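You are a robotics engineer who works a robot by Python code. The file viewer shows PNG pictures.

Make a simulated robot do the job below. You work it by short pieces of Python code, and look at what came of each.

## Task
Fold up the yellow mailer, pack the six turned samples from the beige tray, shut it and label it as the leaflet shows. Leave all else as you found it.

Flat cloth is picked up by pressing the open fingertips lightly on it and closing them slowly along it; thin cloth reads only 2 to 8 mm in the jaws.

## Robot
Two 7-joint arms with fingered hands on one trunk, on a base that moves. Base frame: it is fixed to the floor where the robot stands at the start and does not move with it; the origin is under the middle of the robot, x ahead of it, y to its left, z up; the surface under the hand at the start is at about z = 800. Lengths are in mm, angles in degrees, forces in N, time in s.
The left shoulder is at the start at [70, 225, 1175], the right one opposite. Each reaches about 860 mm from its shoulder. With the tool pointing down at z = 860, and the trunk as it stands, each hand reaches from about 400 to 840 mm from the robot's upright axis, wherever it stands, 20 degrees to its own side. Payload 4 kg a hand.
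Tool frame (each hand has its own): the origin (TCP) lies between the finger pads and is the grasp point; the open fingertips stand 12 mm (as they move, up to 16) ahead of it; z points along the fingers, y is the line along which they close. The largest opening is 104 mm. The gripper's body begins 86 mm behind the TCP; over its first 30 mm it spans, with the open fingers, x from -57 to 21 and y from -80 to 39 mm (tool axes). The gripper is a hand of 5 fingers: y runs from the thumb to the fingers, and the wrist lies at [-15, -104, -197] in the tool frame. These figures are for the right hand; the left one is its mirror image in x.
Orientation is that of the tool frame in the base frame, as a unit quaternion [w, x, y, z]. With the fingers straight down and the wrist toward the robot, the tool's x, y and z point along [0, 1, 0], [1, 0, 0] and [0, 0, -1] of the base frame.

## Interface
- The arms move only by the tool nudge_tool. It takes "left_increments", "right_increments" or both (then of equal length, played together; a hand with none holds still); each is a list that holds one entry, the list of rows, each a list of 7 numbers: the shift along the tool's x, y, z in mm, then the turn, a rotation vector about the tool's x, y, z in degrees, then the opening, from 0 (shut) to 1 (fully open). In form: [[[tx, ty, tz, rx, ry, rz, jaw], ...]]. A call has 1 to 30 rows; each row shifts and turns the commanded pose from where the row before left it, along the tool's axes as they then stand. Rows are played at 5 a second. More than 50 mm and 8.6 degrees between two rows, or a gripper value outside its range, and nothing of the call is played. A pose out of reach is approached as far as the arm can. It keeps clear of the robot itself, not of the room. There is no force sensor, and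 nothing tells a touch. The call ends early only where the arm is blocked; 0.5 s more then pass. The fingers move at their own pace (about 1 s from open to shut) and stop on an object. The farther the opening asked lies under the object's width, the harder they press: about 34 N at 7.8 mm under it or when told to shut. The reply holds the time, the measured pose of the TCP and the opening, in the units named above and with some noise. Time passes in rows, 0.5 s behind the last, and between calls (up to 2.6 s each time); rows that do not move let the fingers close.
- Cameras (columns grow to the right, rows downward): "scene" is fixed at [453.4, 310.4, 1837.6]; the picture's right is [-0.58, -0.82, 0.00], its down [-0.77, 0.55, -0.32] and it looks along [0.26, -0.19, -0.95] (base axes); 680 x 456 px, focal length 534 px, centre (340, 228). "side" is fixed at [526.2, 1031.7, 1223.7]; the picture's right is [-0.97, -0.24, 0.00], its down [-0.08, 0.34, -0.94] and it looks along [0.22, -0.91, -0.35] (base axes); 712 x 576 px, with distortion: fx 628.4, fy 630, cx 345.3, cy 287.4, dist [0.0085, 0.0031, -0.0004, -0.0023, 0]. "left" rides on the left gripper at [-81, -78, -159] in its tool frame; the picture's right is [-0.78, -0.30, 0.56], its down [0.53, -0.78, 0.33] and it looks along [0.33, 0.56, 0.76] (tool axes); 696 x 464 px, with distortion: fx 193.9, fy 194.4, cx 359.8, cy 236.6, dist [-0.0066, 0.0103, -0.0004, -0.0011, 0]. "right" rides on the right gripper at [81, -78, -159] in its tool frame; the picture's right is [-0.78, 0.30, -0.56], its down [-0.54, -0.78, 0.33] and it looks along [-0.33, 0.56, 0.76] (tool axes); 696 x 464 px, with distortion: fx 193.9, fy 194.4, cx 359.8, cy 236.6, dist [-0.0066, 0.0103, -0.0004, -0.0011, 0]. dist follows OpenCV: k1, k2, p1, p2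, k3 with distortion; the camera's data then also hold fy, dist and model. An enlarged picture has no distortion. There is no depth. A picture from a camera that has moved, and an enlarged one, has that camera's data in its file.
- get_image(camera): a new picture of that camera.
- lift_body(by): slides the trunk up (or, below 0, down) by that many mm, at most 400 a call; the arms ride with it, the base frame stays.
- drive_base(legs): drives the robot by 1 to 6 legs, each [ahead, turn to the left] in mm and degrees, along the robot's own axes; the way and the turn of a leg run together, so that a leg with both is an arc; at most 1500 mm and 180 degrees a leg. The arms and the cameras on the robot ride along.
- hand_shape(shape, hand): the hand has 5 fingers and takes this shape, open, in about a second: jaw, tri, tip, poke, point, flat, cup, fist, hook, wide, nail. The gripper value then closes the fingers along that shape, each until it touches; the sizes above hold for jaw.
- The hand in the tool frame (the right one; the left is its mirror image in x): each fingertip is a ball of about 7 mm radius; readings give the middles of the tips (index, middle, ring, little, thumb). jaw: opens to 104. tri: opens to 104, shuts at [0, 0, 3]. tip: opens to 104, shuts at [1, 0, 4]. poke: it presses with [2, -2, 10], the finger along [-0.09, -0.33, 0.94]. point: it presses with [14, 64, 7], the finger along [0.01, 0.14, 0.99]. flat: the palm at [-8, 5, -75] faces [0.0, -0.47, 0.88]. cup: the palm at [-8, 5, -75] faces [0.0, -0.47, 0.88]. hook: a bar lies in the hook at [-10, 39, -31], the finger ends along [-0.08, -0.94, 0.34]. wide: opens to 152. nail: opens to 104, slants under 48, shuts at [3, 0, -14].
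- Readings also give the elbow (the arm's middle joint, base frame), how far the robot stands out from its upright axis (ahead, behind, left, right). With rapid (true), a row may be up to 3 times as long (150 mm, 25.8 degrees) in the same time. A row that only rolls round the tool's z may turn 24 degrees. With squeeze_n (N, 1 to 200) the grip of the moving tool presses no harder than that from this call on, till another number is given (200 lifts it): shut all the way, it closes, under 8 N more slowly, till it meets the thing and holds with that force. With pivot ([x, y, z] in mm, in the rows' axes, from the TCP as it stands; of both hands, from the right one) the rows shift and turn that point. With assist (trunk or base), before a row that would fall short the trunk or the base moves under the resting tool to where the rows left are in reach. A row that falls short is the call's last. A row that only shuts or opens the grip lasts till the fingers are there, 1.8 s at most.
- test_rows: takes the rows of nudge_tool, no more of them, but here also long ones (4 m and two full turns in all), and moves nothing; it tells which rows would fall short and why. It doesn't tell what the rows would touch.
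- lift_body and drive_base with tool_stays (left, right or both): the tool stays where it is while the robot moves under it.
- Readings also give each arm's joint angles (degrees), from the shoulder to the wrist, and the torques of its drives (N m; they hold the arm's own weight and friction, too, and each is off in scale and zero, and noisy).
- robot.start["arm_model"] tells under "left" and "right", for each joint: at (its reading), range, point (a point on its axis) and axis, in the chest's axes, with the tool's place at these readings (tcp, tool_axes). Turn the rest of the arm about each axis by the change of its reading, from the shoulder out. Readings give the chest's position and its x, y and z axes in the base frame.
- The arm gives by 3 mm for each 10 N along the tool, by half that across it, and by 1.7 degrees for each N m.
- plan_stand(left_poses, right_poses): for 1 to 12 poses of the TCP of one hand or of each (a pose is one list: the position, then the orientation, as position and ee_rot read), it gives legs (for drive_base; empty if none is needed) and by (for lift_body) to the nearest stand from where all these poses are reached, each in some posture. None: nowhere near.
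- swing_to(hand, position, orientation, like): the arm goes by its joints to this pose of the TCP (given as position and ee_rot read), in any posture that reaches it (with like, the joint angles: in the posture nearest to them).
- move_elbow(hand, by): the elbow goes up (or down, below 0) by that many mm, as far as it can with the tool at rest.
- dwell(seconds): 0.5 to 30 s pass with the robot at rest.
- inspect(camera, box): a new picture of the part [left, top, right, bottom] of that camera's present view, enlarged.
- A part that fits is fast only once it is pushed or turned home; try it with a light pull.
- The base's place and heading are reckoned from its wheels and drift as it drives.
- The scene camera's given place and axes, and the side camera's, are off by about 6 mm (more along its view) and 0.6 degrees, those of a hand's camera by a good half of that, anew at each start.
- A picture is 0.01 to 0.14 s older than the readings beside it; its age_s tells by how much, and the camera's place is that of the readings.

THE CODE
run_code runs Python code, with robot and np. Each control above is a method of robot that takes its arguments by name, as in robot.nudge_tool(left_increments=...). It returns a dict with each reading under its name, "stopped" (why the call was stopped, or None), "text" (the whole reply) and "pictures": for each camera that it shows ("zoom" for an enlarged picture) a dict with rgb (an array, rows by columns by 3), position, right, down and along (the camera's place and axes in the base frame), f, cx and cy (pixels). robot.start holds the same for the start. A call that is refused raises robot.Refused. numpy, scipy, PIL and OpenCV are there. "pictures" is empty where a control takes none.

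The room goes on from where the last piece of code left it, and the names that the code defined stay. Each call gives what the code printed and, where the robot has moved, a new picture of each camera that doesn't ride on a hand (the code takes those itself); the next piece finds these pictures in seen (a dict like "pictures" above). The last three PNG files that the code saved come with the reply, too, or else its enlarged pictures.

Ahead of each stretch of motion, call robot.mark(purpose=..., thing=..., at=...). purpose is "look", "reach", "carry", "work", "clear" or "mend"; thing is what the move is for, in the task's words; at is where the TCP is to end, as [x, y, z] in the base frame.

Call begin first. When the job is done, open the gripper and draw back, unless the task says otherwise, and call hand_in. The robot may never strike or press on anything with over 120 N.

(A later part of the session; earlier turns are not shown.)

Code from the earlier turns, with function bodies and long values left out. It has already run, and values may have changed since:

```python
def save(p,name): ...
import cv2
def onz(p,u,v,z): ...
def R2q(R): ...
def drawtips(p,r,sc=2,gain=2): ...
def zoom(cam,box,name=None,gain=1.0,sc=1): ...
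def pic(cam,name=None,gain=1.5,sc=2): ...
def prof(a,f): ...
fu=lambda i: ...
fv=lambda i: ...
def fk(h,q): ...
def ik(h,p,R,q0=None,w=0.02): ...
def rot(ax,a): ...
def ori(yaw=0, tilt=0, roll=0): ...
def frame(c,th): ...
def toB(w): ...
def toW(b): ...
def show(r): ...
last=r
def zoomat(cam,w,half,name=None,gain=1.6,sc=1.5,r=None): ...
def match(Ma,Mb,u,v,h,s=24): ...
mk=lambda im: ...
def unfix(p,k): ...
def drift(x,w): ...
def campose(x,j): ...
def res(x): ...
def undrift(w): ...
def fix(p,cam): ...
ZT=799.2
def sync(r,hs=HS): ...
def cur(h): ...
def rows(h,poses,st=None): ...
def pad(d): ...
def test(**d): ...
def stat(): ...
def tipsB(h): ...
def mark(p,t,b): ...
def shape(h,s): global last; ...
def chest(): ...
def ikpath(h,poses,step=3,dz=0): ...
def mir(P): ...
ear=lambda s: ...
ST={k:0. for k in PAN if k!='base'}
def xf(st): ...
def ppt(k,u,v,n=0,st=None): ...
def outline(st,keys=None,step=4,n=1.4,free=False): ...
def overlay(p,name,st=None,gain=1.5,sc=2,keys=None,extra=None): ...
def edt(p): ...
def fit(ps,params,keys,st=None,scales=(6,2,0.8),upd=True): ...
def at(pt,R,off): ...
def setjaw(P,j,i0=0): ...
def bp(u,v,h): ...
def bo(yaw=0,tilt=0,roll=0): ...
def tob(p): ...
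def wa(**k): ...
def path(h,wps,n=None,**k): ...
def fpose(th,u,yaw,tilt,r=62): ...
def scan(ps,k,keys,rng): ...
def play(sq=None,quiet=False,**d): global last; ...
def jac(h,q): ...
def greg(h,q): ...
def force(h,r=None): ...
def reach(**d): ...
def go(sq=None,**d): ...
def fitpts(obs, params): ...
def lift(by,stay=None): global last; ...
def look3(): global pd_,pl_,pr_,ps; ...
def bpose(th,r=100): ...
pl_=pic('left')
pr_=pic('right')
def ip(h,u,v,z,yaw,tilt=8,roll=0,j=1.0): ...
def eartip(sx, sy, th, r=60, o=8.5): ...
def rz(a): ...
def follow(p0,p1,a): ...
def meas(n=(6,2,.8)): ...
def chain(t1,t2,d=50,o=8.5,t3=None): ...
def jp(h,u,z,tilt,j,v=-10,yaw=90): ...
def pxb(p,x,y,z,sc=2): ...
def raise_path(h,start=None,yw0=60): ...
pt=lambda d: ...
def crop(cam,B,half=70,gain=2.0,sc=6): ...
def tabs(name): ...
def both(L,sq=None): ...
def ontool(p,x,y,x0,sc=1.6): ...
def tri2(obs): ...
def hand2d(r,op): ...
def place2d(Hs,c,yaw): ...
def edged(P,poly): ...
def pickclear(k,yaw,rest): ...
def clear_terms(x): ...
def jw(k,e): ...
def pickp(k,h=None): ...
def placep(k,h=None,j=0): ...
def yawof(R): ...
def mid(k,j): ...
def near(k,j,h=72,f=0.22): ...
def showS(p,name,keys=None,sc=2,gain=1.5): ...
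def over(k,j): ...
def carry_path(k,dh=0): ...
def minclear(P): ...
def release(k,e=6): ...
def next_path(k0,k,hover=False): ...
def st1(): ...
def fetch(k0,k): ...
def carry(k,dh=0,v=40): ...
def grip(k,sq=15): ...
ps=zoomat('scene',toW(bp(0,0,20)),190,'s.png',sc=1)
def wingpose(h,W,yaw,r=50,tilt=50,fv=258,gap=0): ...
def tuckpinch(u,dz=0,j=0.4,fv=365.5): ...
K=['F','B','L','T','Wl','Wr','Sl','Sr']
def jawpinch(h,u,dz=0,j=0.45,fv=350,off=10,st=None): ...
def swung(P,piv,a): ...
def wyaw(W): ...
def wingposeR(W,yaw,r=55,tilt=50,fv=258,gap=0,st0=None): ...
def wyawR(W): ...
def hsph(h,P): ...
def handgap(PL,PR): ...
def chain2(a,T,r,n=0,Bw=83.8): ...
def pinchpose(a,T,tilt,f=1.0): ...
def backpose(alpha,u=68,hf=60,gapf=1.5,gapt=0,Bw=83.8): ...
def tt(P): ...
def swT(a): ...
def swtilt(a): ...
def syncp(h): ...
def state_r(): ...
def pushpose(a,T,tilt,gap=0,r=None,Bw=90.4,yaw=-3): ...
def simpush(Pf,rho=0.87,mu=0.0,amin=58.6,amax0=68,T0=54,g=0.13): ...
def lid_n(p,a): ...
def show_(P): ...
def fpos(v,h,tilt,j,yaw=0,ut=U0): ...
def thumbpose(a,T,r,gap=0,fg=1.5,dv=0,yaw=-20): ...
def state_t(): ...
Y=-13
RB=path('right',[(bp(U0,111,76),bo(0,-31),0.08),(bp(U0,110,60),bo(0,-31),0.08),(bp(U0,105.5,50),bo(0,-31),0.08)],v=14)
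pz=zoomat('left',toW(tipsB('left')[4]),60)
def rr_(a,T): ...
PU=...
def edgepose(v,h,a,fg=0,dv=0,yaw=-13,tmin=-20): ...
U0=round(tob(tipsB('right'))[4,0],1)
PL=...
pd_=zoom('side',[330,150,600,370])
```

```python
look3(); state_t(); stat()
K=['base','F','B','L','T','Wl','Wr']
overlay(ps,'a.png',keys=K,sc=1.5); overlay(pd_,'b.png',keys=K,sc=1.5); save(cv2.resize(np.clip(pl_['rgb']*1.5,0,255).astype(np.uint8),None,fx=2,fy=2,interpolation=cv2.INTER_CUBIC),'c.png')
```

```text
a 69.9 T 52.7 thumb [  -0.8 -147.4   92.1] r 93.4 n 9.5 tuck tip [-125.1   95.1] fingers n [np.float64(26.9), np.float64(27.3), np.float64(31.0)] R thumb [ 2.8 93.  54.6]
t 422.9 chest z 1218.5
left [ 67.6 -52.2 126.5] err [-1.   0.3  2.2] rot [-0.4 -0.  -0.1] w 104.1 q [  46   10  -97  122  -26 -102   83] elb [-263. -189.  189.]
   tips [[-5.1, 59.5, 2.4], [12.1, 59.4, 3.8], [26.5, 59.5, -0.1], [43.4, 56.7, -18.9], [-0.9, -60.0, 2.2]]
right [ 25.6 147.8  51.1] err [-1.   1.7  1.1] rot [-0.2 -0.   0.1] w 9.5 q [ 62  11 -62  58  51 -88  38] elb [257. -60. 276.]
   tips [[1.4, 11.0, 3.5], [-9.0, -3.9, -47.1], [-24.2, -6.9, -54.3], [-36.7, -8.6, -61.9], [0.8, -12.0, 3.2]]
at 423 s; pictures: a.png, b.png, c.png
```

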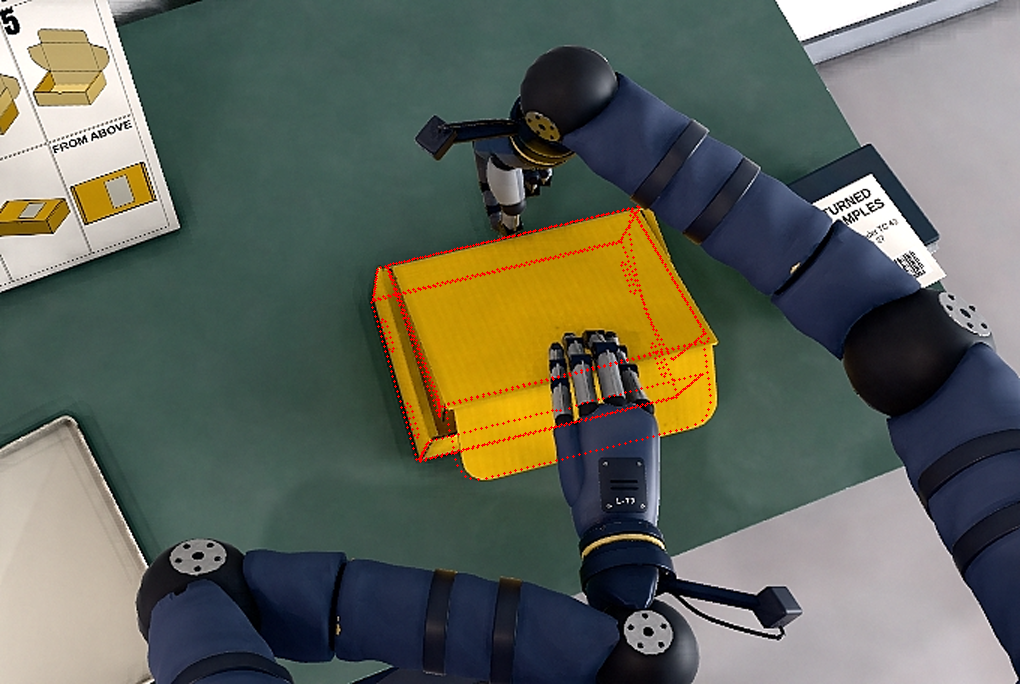

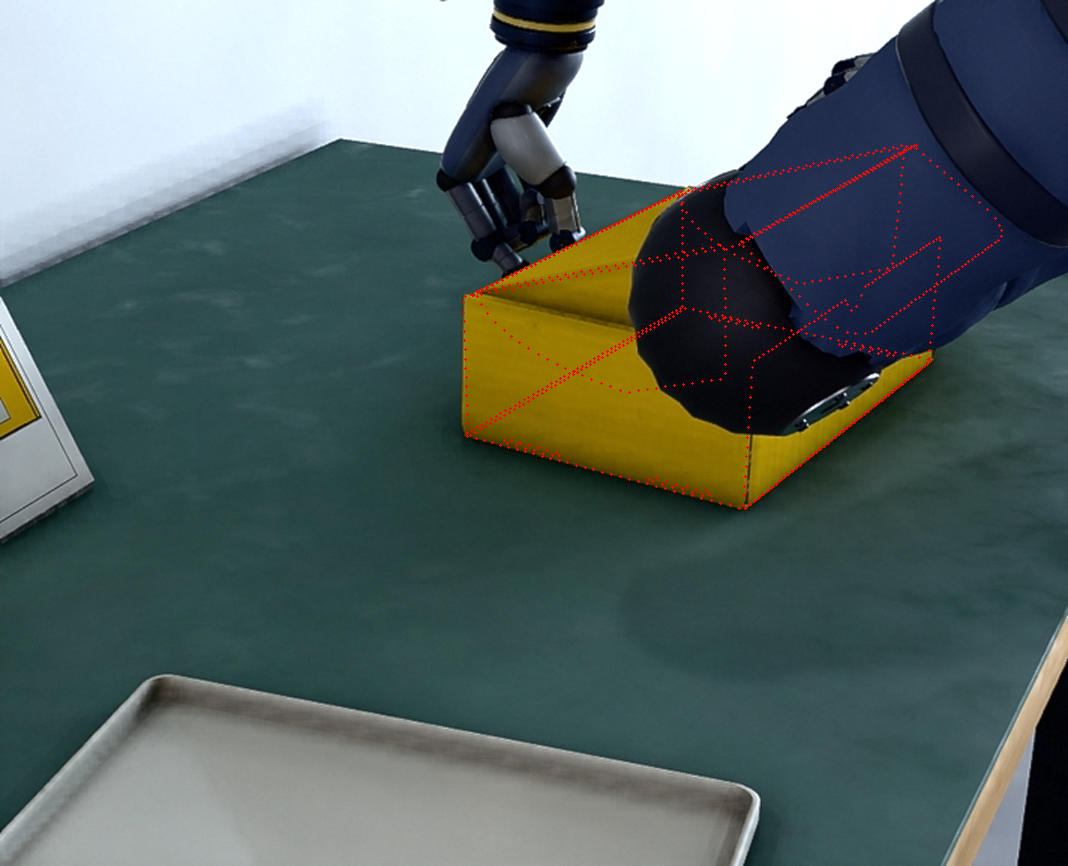

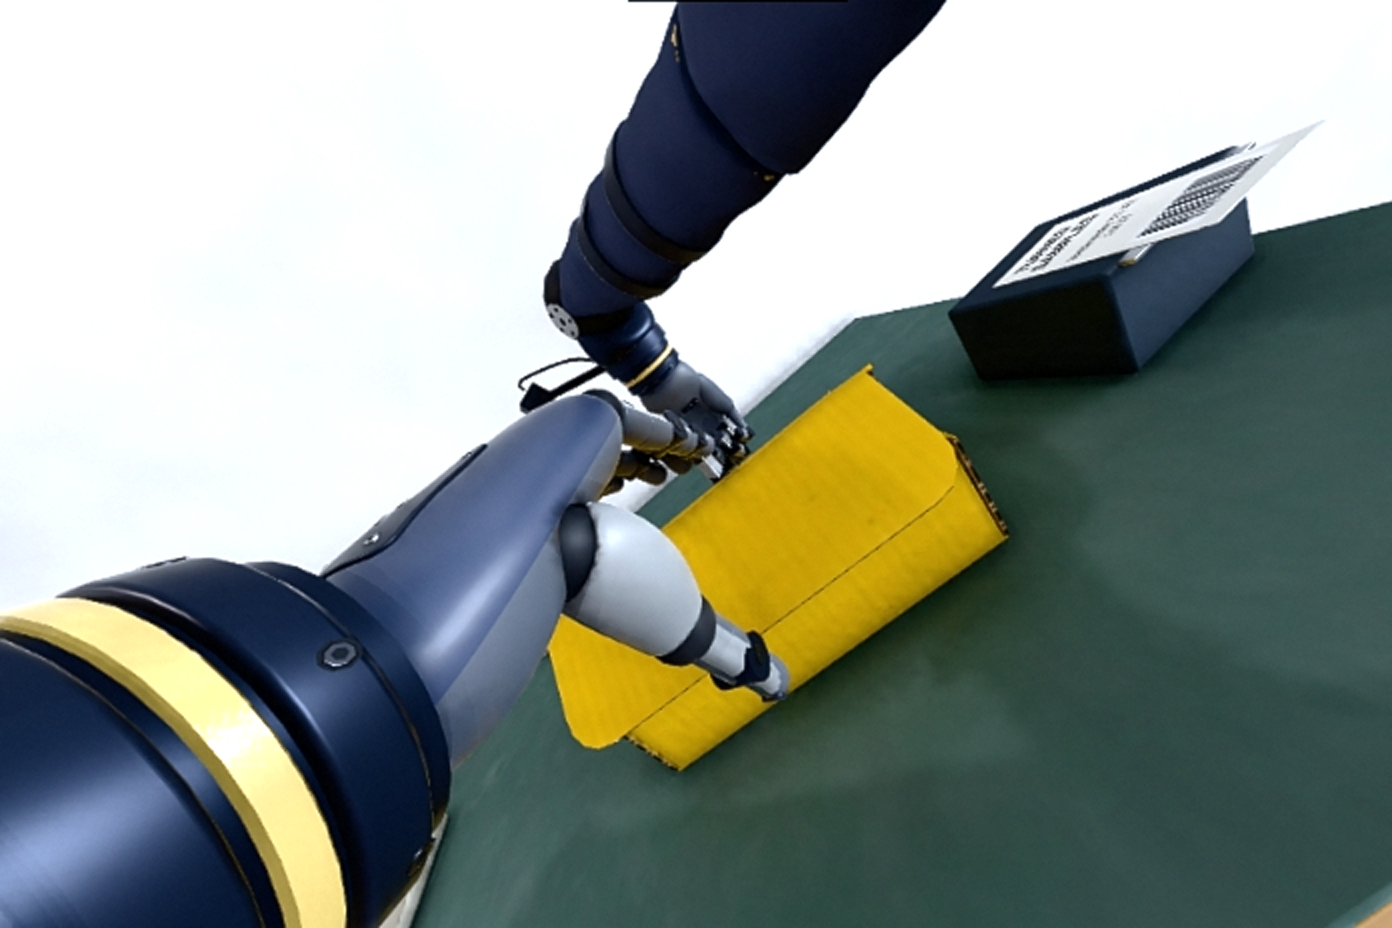

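```python
def tiltof(R):
    z=tob_dir(R[:,2]); return np.degrees(np.arctan2(np.hypot(z[0],z[1])*np.sign(z[1]),-z[2]))
def tob_dir(d): return np.array(d)@rot([0,0,1],ST['yaw'])
def ik2(v,h):
    # lid angle a and tuck angle T for edge at (v,h)
    from scipy.optimize import fsolve
    s=fsolve(lambda x:chain2(x[0],x[1],73,0,90)-[v,h],[60,80]); return s
for v in range(-130,-69,10):
    for h in (96,100):
        a,T=ik2(v,h); P=edgepose(v-12,h-8,a)
        print(v,h,'a %.1f T %.1f'%(a,T),'tilt %.1f'%tiltof(P[1]),'tuckdir',round(a+T-90,1))
```

```text
-130 96 a 69.8 T 52.3 tilt 22.5 tuckdir 32.0
-130 100 a 68.8 T 51.8 tilt 21.5 tuckdir 30.6
-120 96 a 66.4 T 64.2 tilt 25.1 tuckdir 40.6
-120 100 a 65.4 T 63.8 tilt 24.0 tuckdir 39.2
-110 96 a 63.6 T 74.6 tilt 26.2 tuckdir 48.2
-110 100 a 62.5 T 74.2 tilt 25.2 tuckdir 46.7
-100 96 a 61.4 T 83.9 tilt 26.1 tuckdir 55.3
-100 100 a 60.2 T 83.6 tilt 25.0 tuckdir 53.8
-90 96 a 59.5 T 92.6 tilt 24.8 tuckdir 62.1
-90 100 a 58.3 T 92.3 tilt 23.7 tuckdir 60.5
-80 96 a 58.0 T 100.9 tilt 22.5 tuckdir 68.9
-80 100 a 56.7 T 100.5 tilt 21.4 tuckdir 67.2
-70 96 a 56.9 T 108.9 tilt 19.4 tuckdir 75.8
-70 100 a 55.4 T 108.5 tilt 18.3 tuckdir 73.9
at 423 s; pictures: none, as the robot has not moved
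```

```python
def epose(ev,eh,dv=0,fg=0,d=8,yaw=-13):
    a,T=ik2(ev,eh); t=24
    for _ in range(3):
        tr=np.radians(t); x=np.array([ev,eh])+d*np.array([np.sin(tr),-np.cos(tr)])-8.4*np.array([np.cos(tr),np.sin(tr)])
        P=edgepose(x[0],x[1],a,fg,dv,yaw); t=tiltof(P[1])
    return P,x,a,T,t
syncp('left')
W=[]
for ev,eh,dv in [(-134,96,0),(-122,97.5,1),(-108,99.5,3)]:
    P,x,a,T,t=epose(ev,eh,dv,fg=1); print(np.round(x,1),round(a,1),round(T,1),round(t,1)); W.append(P)
PL=path('left',W,n=11)
print(reach(left=PL))
mark('work','tuck of the mailer',W[-1][0])
go(left=PL)
look3(); print(force('left'),force('right'))
fit([ps,pl_,pd_],['du','dv','yaw'],['base','F','Sl','Sr'],scales=(3,1.5,.8))
ST.update(B=89,L=63,T=76)
fit([ps,pl_,pd_],['B','L','T'],['B','L','T','Wl']); state_t()
overlay(ps,'a.png',keys=K,sc=1.5); overlay(pd_,'b.png',keys=K,sc=1.5); overlay(pl_,'c.png',keys=['T'],sc=2)
```

```text
[-138.8   85.5] 71.4 46.8 21.7
[-126.3   86.7] 66.6 61.9 24.6
[-112.2   88.7] 62.2 76.2 25.3
True
t 425.6 chest z 1218.9
left [ 60.6 -10.6 115.8] err [-1.4  0.1 -0.1] rot [-0.3 -0.   0.1] w 104.1 q [ 48  11 -89 118 -13 -96  80] elb [-270. -186.  199.]
   tips [[-5.1, 59.5, 2.4], [12.1, 59.4, 3.8], [26.5, 59.5, -0.1], [43.4, 56.7, -18.9], [-1.2, -61.1, 1.2]]
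right [ 25.8 147.9  51.3] err [-0.8  1.7  1.3] rot [-0.2 -0.   0.1] w 9.5 q [ 62  11 -62  58  51 -88  38] elb [256. -59. 275.]
   tips [[1.4, 11.0, 3.5], [-9.0, -3.9, -47.1], [-24.2, -6.9, -54.3], [-36.7, -8.6, -61.9], [0.0, -10.6, 3.5]]
[-1.5 -3.8  3. ] [ 0.2 -0.1  2.6]
fit {'du': 46.0, 'dv': 49.7, 'yaw': 9.6} inliers 0.21
fit {'B': 84.9, 'L': 69.5, 'T': 66.7} inliers 0.22
a 64.4 T 66.7 thumb [  -6.4 -115.7   88.9] r 84.6 n -5.2 tuck tip [-110.3  100.4] fingers n [np.float64(14.0), np.float64(14.6), np.float64(18.5)] R thumb [-3.5 89.3 53.8]
at 426 s; pictures: scene, side, a.png, b.png, c.png
```

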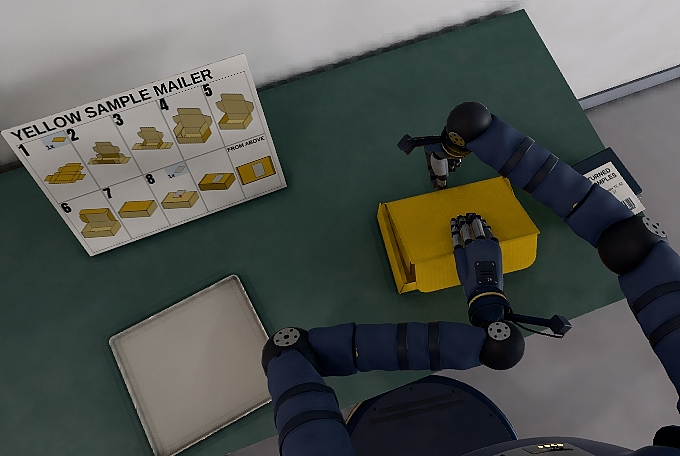

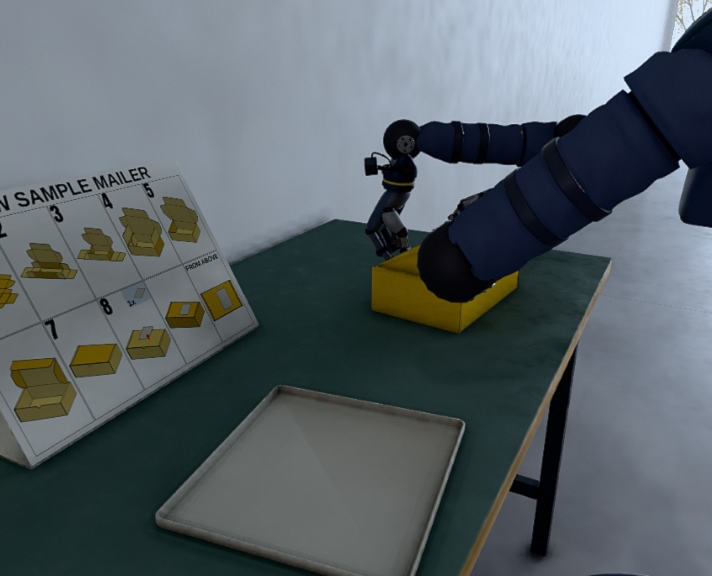

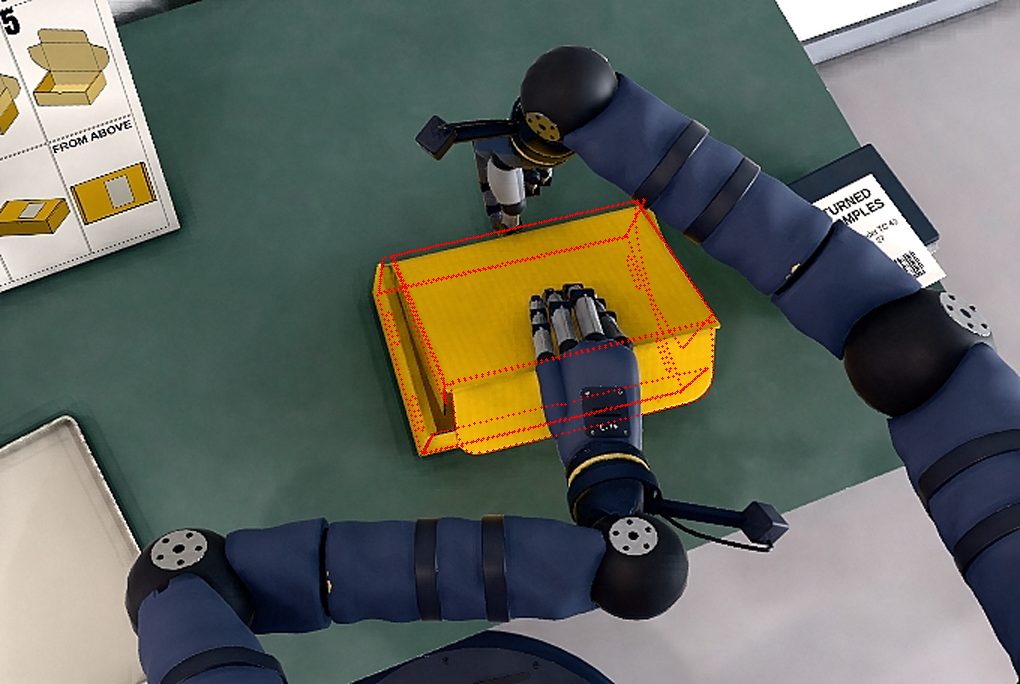

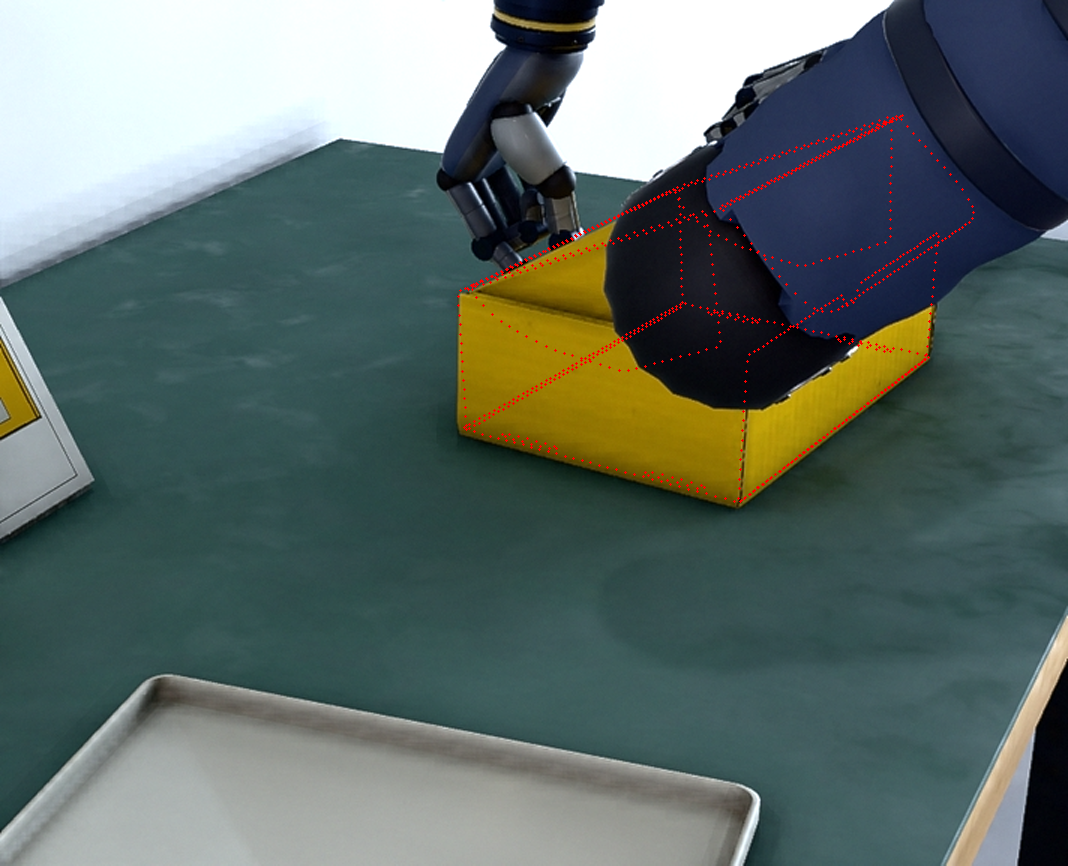

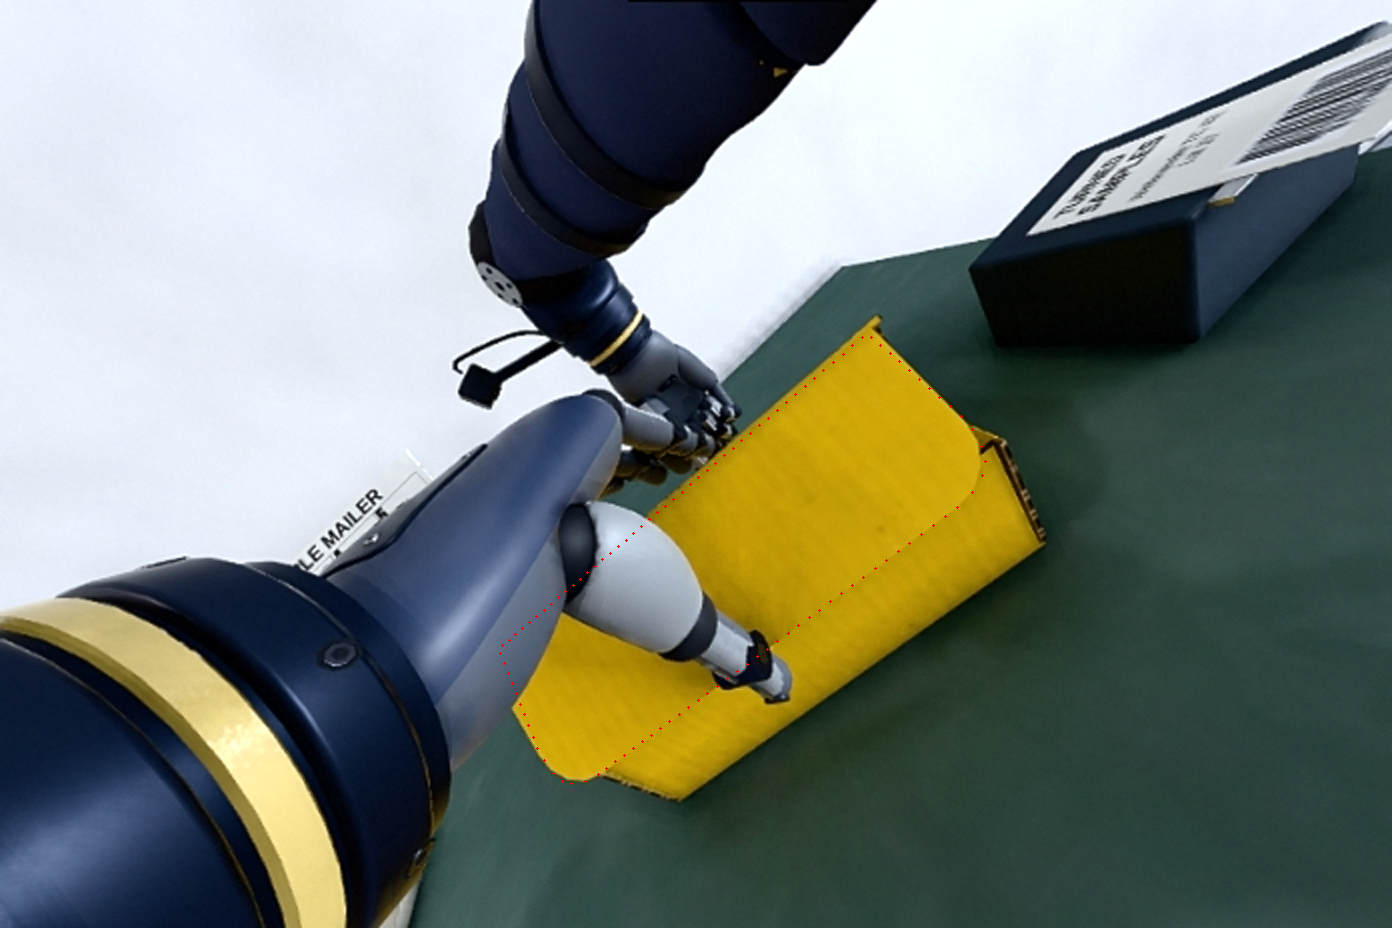

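```python
for pp,n in ((ps,'scene'),(pd_,'side'),(pl_,'left')):
    print(n); fit([pp],['du','dv','yaw'],['base','F','Sl','Sr'],scales=(3,1.5,.8),upd=False)
ST.update(du=42.5,dv=47,yaw=9.8)
fit([ps,pd_],['du','dv','yaw'],['base','F','Sl','Sr'],scales=(2,1.,.8))
for pp,n in ((ps,'scene'),(pl_,'left')):
    print(n); s=fit([pp],['B','L','T'],['B','L','T','Wl'],upd=False); print(np.round(chain2(s['B']+s['L']-90,s['T'],73,0,s['B']),1))
fit([ps,pl_],['B','L','T'],['B','L','T','Wl']); state_t()
z=zoom('left',[320,280,440,380],'c.png',1.6,1)
overlay(ps,'a.png',keys=K,sc=1.5)
```

```text
scene
fit {'du': 50.3, 'dv': 42.7, 'yaw': 6.8} inliers 0.38
side
fit {'du': 32.6, 'dv': 41.4, 'yaw': 9.9} inliers 0.3
left
fit {'du': 45.7, 'dv': 49.9, 'yaw': 9.9} inliers 0.23
fit {'du': 39.3, 'dv': 47.3, 'yaw': 10.3} inliers 0.25
scene
fit {'B': 86.3, 'L': 63.3, 'T': 63.5} inliers 0.53
[-112.   120.5]
left
fit {'B': 83.0, 'L': 72.1, 'T': 70.9} inliers 0.11
[-104.3   93.7]
fit {'B': 84.8, 'L': 69.3, 'T': 67.4} inliers 0.28
a 64.1 T 67.4 thumb [  -0.6 -114.5   88.9] r 84.5 n -5.4 tuck tip [-109.5  100.5] fingers n [np.float64(13.9), np.float64(14.7), np.float64(18.6)] R thumb [ 4.5 90.4 53.8]
at 426 s; pictures: c.png, a.png
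```

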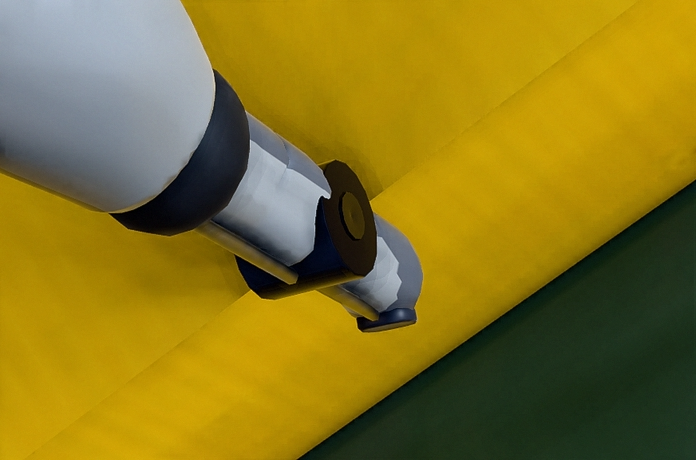

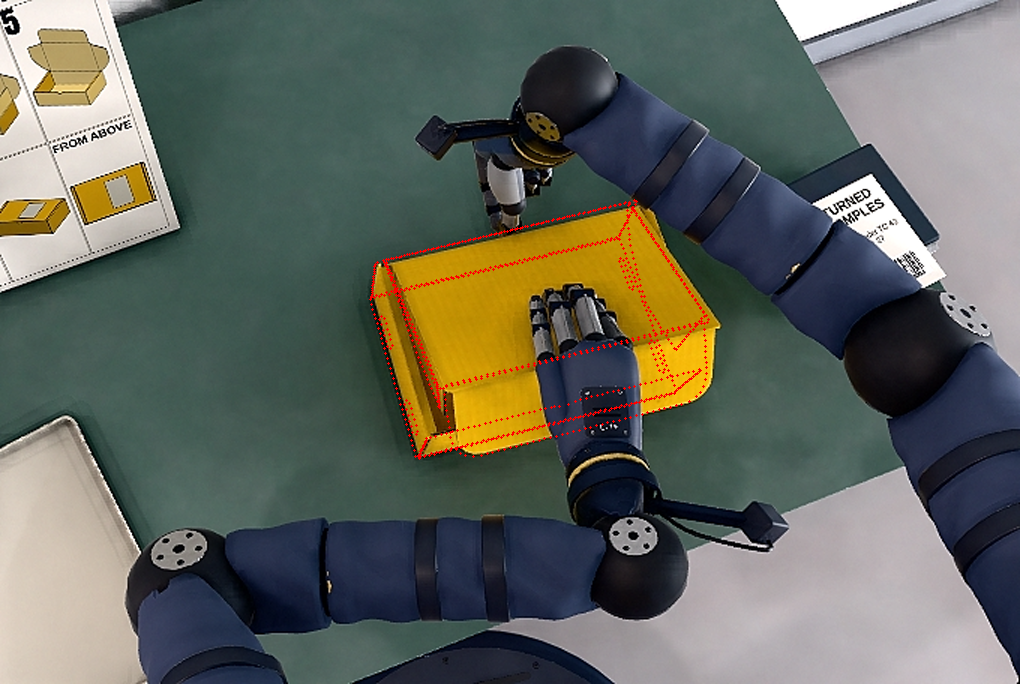

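```python
W=[]
for ev,eh,dv in [(-98,104,1),(-86,105,1.5),(-75,105.5,1.5)]:
    P,x,a,T,t=epose(ev,eh,dv,fg=1,d=13); print(np.round(x,1),round(a,1),round(T,1),round(t,1)); W.append(P)
PL=path('left',W,n=10)
mark('work','tuck of the mailer',W[-1][0])
go(left=PL)
look3(); print(force('left'),force('right'))
fit([ps,pd_],['du','dv','yaw'],['base','F','Sl','Sr'],scales=(2,1.,.8))
ST.update(B=86,L=59,T=101)
fit([ps,pl_],['B','L','T'],['B','L','T','Wl']); state_t()
overlay(ps,'a.png',keys=K,sc=1.5); overlay(pd_,'b.png',keys=K,sc=1.5); overlay(pl_,'c.png',keys=['T'],sc=2)
```

```text
[-100.    88.6] 58.6 84.9 25.6
[-88.6  89.7] 56.0 95.0 23.1
[-78.5  90.4] 54.1 103.9 19.9
t 428.2 chest z 1217.0
left [ 55.1  25.3 113.4] err [-0.5 -1.5  0.8] rot [ 0.   0.3 -0. ] w 94.1 q [ 50  11 -84 112  -4 -92  77] elb [-272. -173.  211.]
   tips [[-5.1, 59.5, 2.4], [12.1, 59.4, 3.8], [26.5, 59.5, -0.1], [43.4, 56.7, -18.9], [-0.4, -57.2, 2.0]]
right [ 24.8 149.3  49.6] err [-1.9  3.2 -0.4] rot [-0.2 -0.   0.1] w 8.7 q [ 62  11 -62  58  51 -88  38] elb [254. -59. 274.]
   tips [[1.4, 11.0, 3.5], [-9.0, -3.9, -47.1], [-24.2, -6.9, -54.3], [-36.7, -8.6, -61.9], [-0.4, -11.7, 3.0]]
[-1.  -3.3  3.2] [ 0.5 -2.5  3.6]
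fit {'du': 39.9, 'dv': 46.0, 'yaw': 9.7} inliers 0.42
fit {'B': 81.8, 'L': 63.5, 'T': 97.5} inliers 0.29
a 55.3 T 97.5 thumb [  0.3 -74.9  92.1] r 85.7 n -3.1 tuck tip [-71.9 104.8] fingers n [np.float64(13.9), np.float64(15.2), np.float64(19.3)] R thumb [ 2.9 92.8 53.1]
at 429 s; pictures: scene, side, a.png, b.png, c.png
```

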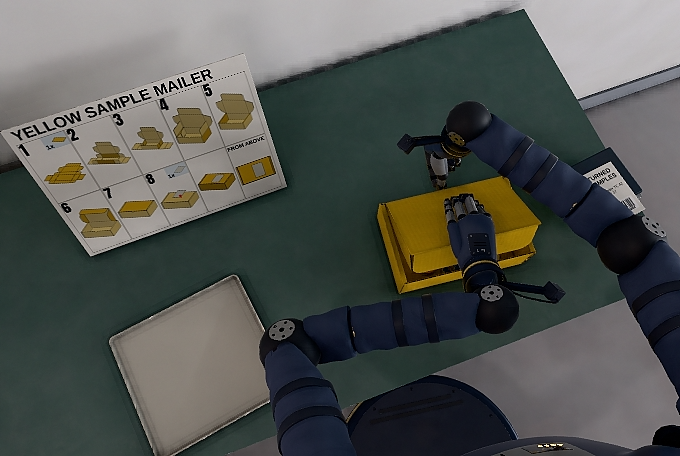

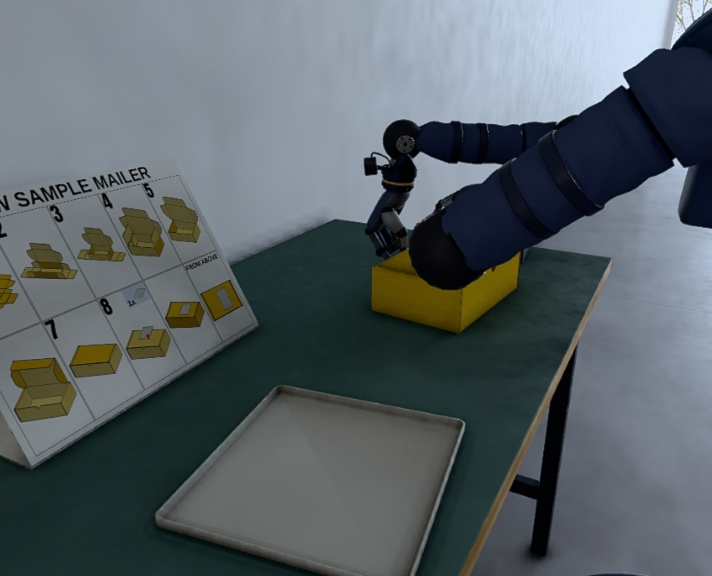

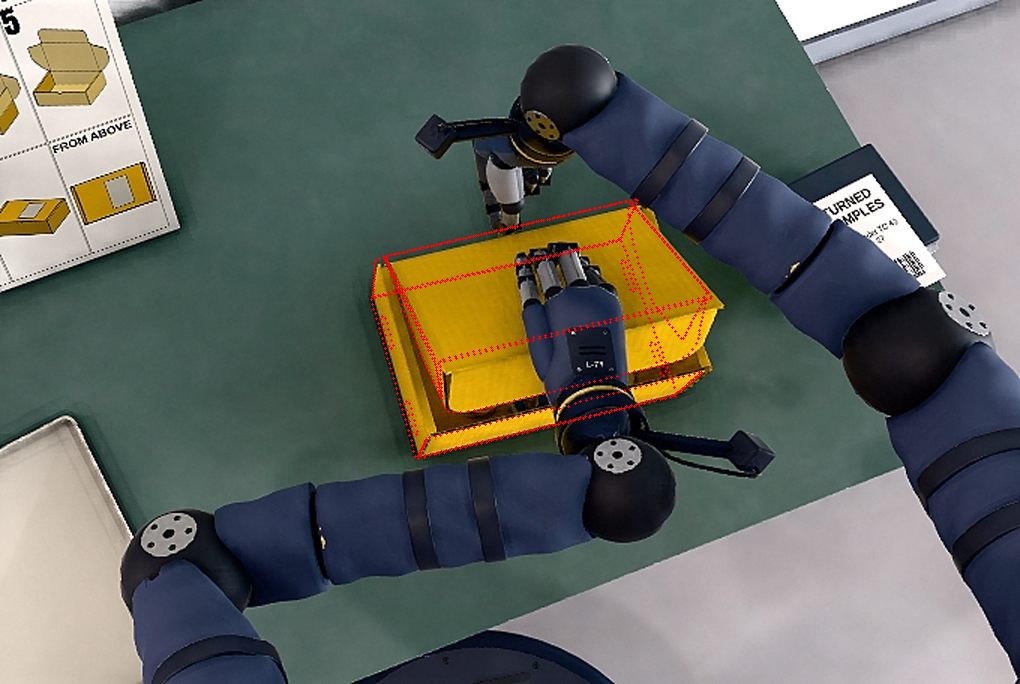

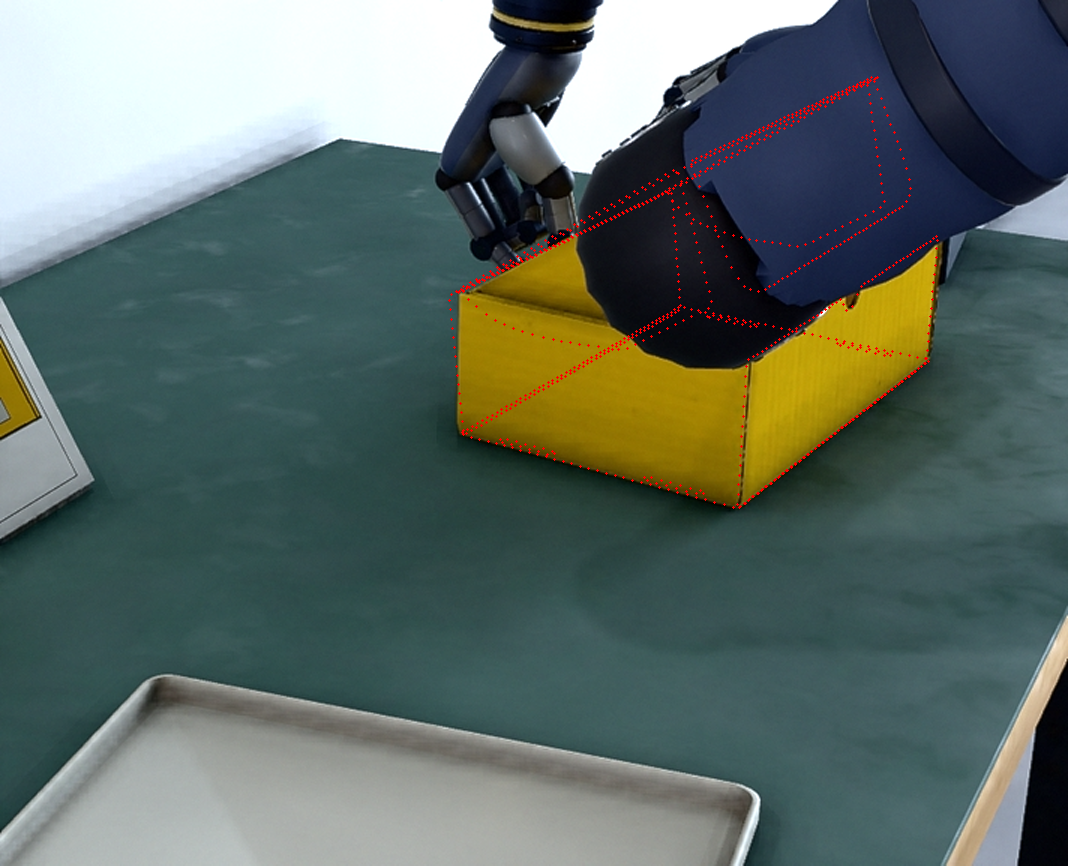

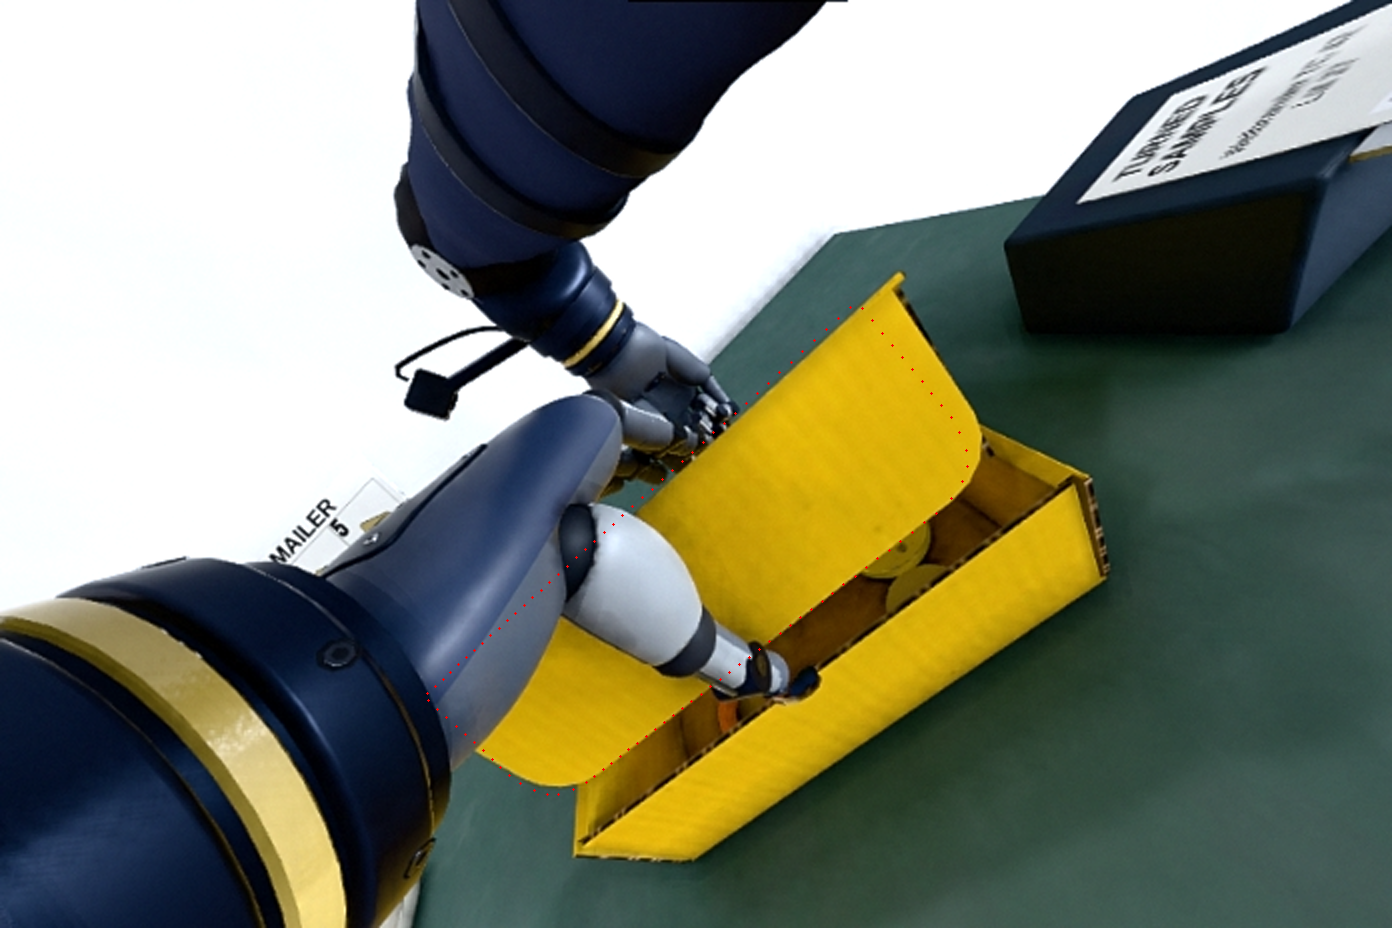

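```python
def rayb(p,x,y):
    a=tob(toB(onz(p,x,y,ZT+0))); o=tob(toB(np.array(p['position']))); d=a-o; return o,d/np.linalg.norm(d)
C=tri2([(ps,723/1.5,307/1.5),(pl_,903/2,273/2)]); print(C)
Fc=tri2([(ps,711/1.5,369/1.5),(pl_,1090/2,476/2)]); print(Fc)
o,d=rayb(pl_,860/2,574/2); print(o,d)
for h in (95,100,105,110,115): print(h,np.round(o+d*(h-o[2])/d[2],1))
o2,d2=rayb(pl_,900/2,592/2)
for x,y in ((900,606),(680,768),(1000,530)):
    o2,d2=rayb(pl_,x/2,y/2); print('front top',np.round(o2+d2*(79.5-o2[2])/d2[2],1))
for x,y in ((500,404),(660,367)):
    o2,d2=rayb(ps,x/1.5,y/1.5); print('scene edge',[np.round(o2+d2*(h-o2[2])/d2[2],1) for h in (100,110)])
z=zoom('left',[320,280,440,380],'c.png',1.6,1); z2=zoom('scene',[380,225,470,300],'a.png',1.8,1);  z3=zoom('scene',[480,190,560,280],'b.png',1.8,1)
```

```text
(array([ 495.24430448, -149.3585957 ,  971.4691492 ]), [0.8, 0.8])
(array([ 462.77122183, -149.59112514,  880.73924481]), [1.3, 1.3])
[  64.68467253 -156.91110562  231.52672435] [-0.0591405   0.55740516 -0.82813157]
95 [ 54.9 -65.   95. ]
100 [ 55.3 -68.4 100. ]
105 [ 55.6 -71.7 105. ]
110 [ 56.  -75.1 110. ]
115 [ 56.4 -78.5 115. ]
front top [ 58.4 -75.9  79.5]
front top [-58.9 -75.9  79.5]
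front top [104.1 -75.1  79.5]
scene edge [array([-60.7, -69.6, 100. ]), array([-63.1, -71.6, 110. ])]
scene edge [array([ 83. , -70.8, 100. ]), array([ 79.1, -72.8, 110. ])]
at 432 s; pictures: c.png, a.png, b.png
```

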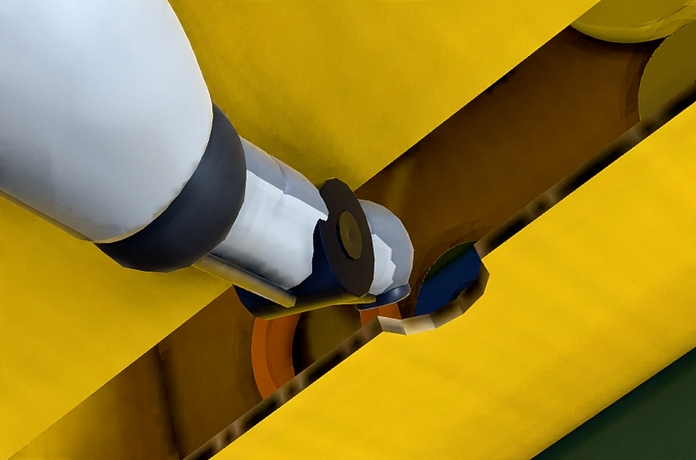

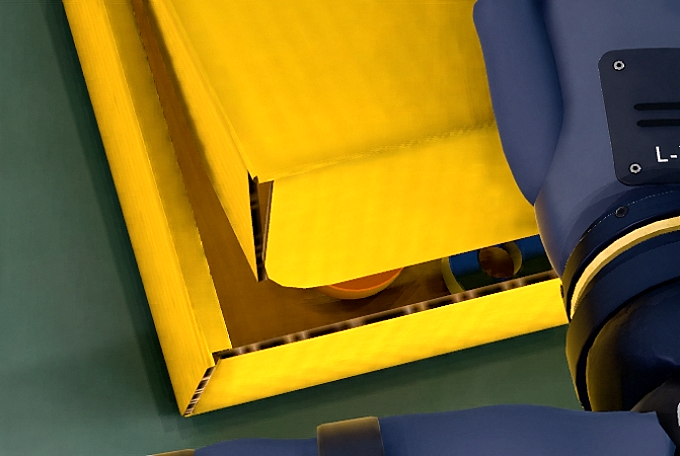

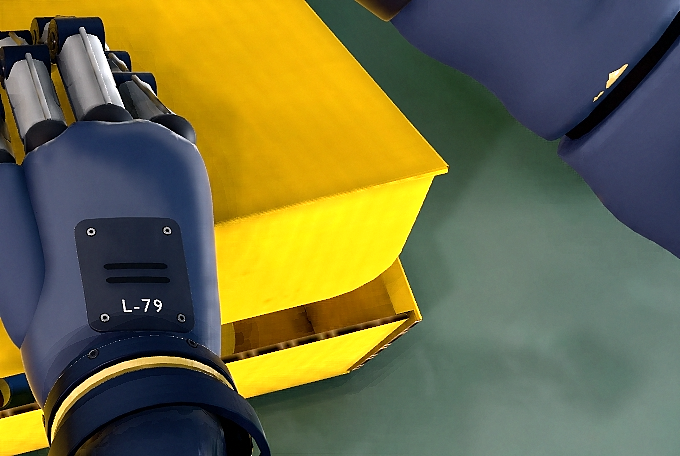

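```python
print('C',np.round(tob(toB(C[0])),1),'Fcorner',np.round(tob(toB(Fc[0])),1))
pr_=pic('right')
def zb(z,x,y,h): 
    o,d=rayb(z,x,y); return np.round(o+d*(h-o[2])/d[2],1)
print('front outer top, left cam',zb(z,600,173,80),zb(z,260,425,80),'notch ends',zb(z,483,258,80),zb(z,383,331,80))
print('front inner top',zb(z,600,156,80),zb(z,260,408,80))
print('front bottom',zb(z,620,398,0))
print('scene front outer top',zb(z2,400,315,80),zb(z3,320,345,80),'bottom',zb(z2,400,362,0),zb(z3,300,388,0))
print('scene edge',zb(z2,450,255,105),zb(z3,290,308,105))
print('left edge',zb(z,500,77,105),zb(z,100,392,105))
print('scene C',zb(z2,256,177,172),zb(z3,447,168,172))
print(np.round(tob(tipsB('left')),1))
save(cv2.resize(np.clip(pr_['rgb']*1.5,0,255).astype(np.uint8),None,fx=2,fy=2,interpolation=cv2.INTER_CUBIC),'c.png')
```

```text
C [122.1 -49.6 172.3] Fcorner [134.6 -79.5  81.5]
front outer top, left cam [ 42.4 -78.2  80. ] [-34.8 -78.7  80. ] notch ends [ 17.3 -78.1  80. ] [ -5.3 -78.1  80. ]
front inner top [ 44.  -75.9  80. ] [-33.9 -76.3  80. ]
front bottom [  6.  -78.7   0. ]
scene front outer top [-63.6 -79.   80. ] [ 94.9 -80.6  80. ] bottom [-49.5 -79.2   0. ] [112.9 -80.7   0. ]
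scene edge [-49.5 -69.6 105. ] [ 79.1 -69.5 105. ]
left edge [ 41.5 -69.7 105. ] [-49.2 -70.8 105. ]
scene C [-112.7  -48.8  172. ] [121.8 -48.6 172. ]
[[ 28.8  31.3 131.4]
 [ 12.1  35.4 130.1]
 [ -2.2  37.3 133.9]
 [-20.6  32.1 150.7]
 [  0.3 -74.9  92.1]]
at 434 s; pictures: c.png
```

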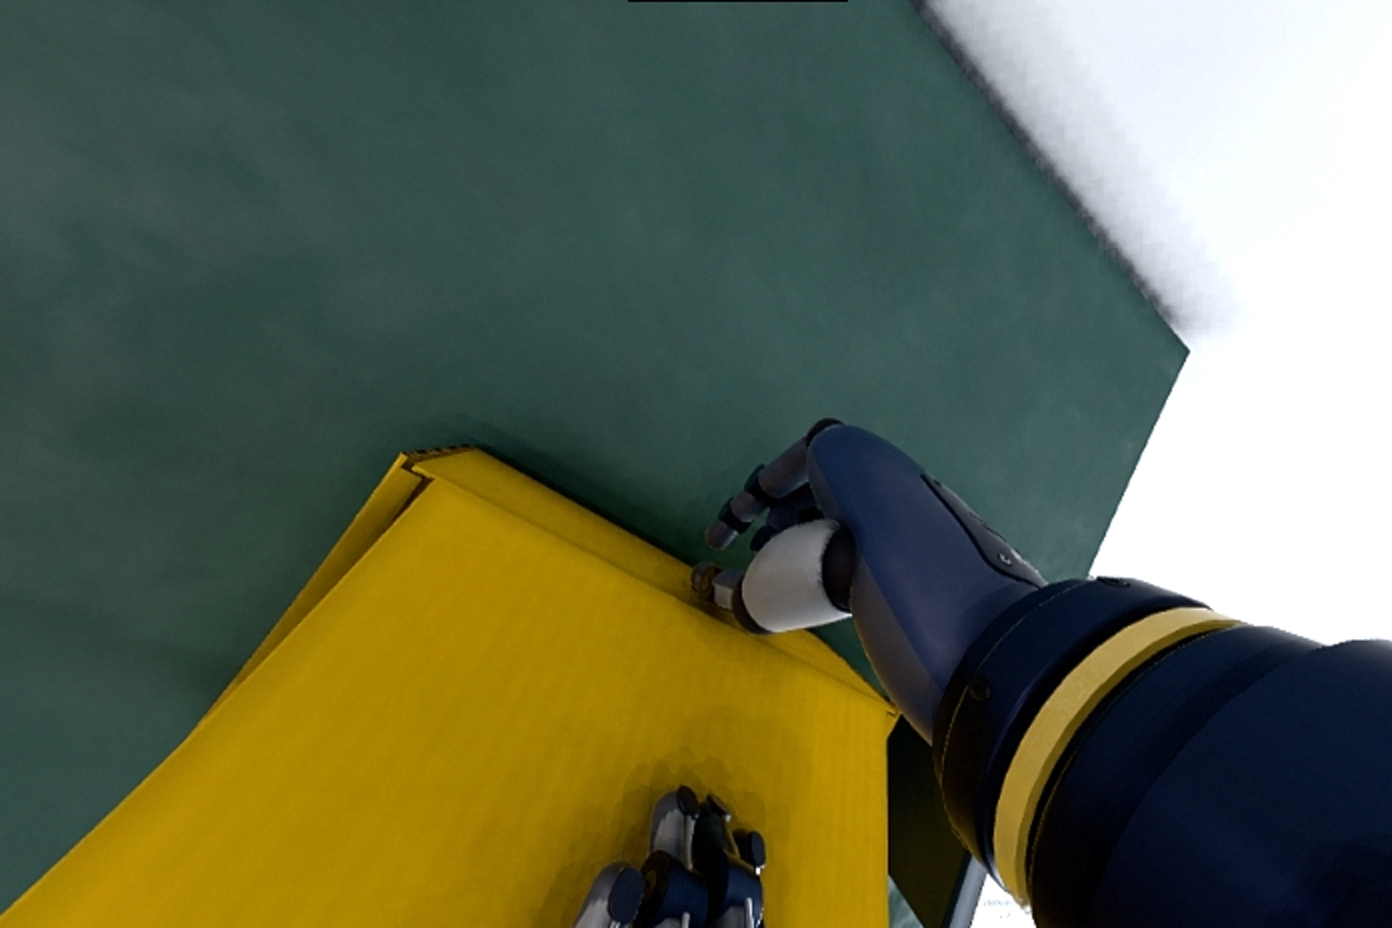

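```python
d=bp(5,4.2,0); ST.update(du=float(d[0]),dv=float(d[1]),B=91,L=53.7,T=108)
pc,Rc,_=cur('left'); tn=tob(pc+Rc@np.array([0,-59.5,2])); print('cmd thumb',np.round(tn,1),'tilt',tiltof(Rc),'meas',np.round(tob(tipsB('left')),1))
U0=float(tn[0])
W=[edgepose(-77.5,96,56.5,fg=0),edgepose(-76,97,60,fg=-0.5),edgepose(-76,95,65,fg=-1)]
for w in W: print(np.round(tob(w[0]),1),round(tiltof(w[1]),1),np.round(tob(w[0]+w[1]@np.array([11.5,59.4,3.8])),1))
PL=path('left',W,n=9)
mark('work','lid of the mailer',W[-1][0])
go(left=PL)
look3(); print(force('left'),force('right'))
ST.update(B=91,L=64,T=108)
fit([ps,pl_],['B','L','T'],['B','L','T','Wl']); state_t()
overlay(ps,'a.png',keys=K,sc=1.5); z2=zoom('scene',[380,225,470,300],'b.png',1.8,1); overlay(pl_,'c.png',keys=['T'],sc=2)
```

```text
cmd thumb [ -4.7 -79.8  90.4] tilt 19.900000000000574 meas [[ 23.8  27.1 131.4]
 [  7.1  31.2 130.1]
 [ -7.2  33.1 133.9]
 [-25.6  27.9 150.7]
 [ -4.7 -79.1  92.1]]
[  8.2 -21.5 111.4] 13.1 [ 10.2  38.3 121.2]
[  8.4 -19.1 108.6] 9.3 [ 10.5  41.2 114.4]
[  8.5 -18.7 104.4] 7.2 [ 10.7  41.7 108.1]
t 437.0 chest z 1217.1
left [ 55.   35.4 109.2] err [-0.6  1.4  4.8] rot [ 1.3 -0.1  0.1] w 92.1 q [ 52   9 -77 107  11 -92  70] elb [-262. -161.  223.]
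   tips [[-6.4, 60.6, 1.9], [11.8, 60.5, 3.2], [26.5, 59.5, -0.1], [43.4, 56.7, -18.9], [-0.2, -56.8, 1.0]]
right [ 24.7 149.2  50.1] err [-1.9  3.1  0.1] rot [-0.1  0.   0.1] w 6.4 q [ 62  11 -62  58  51 -88  38] elb [254. -59. 274.]
   tips [[1.4, 11.0, 3.5], [-9.0, -3.9, -47.1], [-24.2, -6.9, -54.3], [-36.7, -8.6, -61.9], [0.1, -13.0, 4.0]]
[-1.  -1.4 -5.8] [ 0.6 -3.1  2.9]
fit {'B': 92.4, 'L': 57.8, 'T': 121.0} inliers 0.28
a 60.2 T 121.0 thumb [ -4.2 -71.9  99.8] r 58.9 n 13.0 tuck tip [-58.6  85.9] fingers n [np.float64(11.1), np.float64(12.1), np.float64(15.7)] R thumb [-2.7 86.8 53.4]
at 439 s; pictures: scene, side, a.png, b.png, c.png
```

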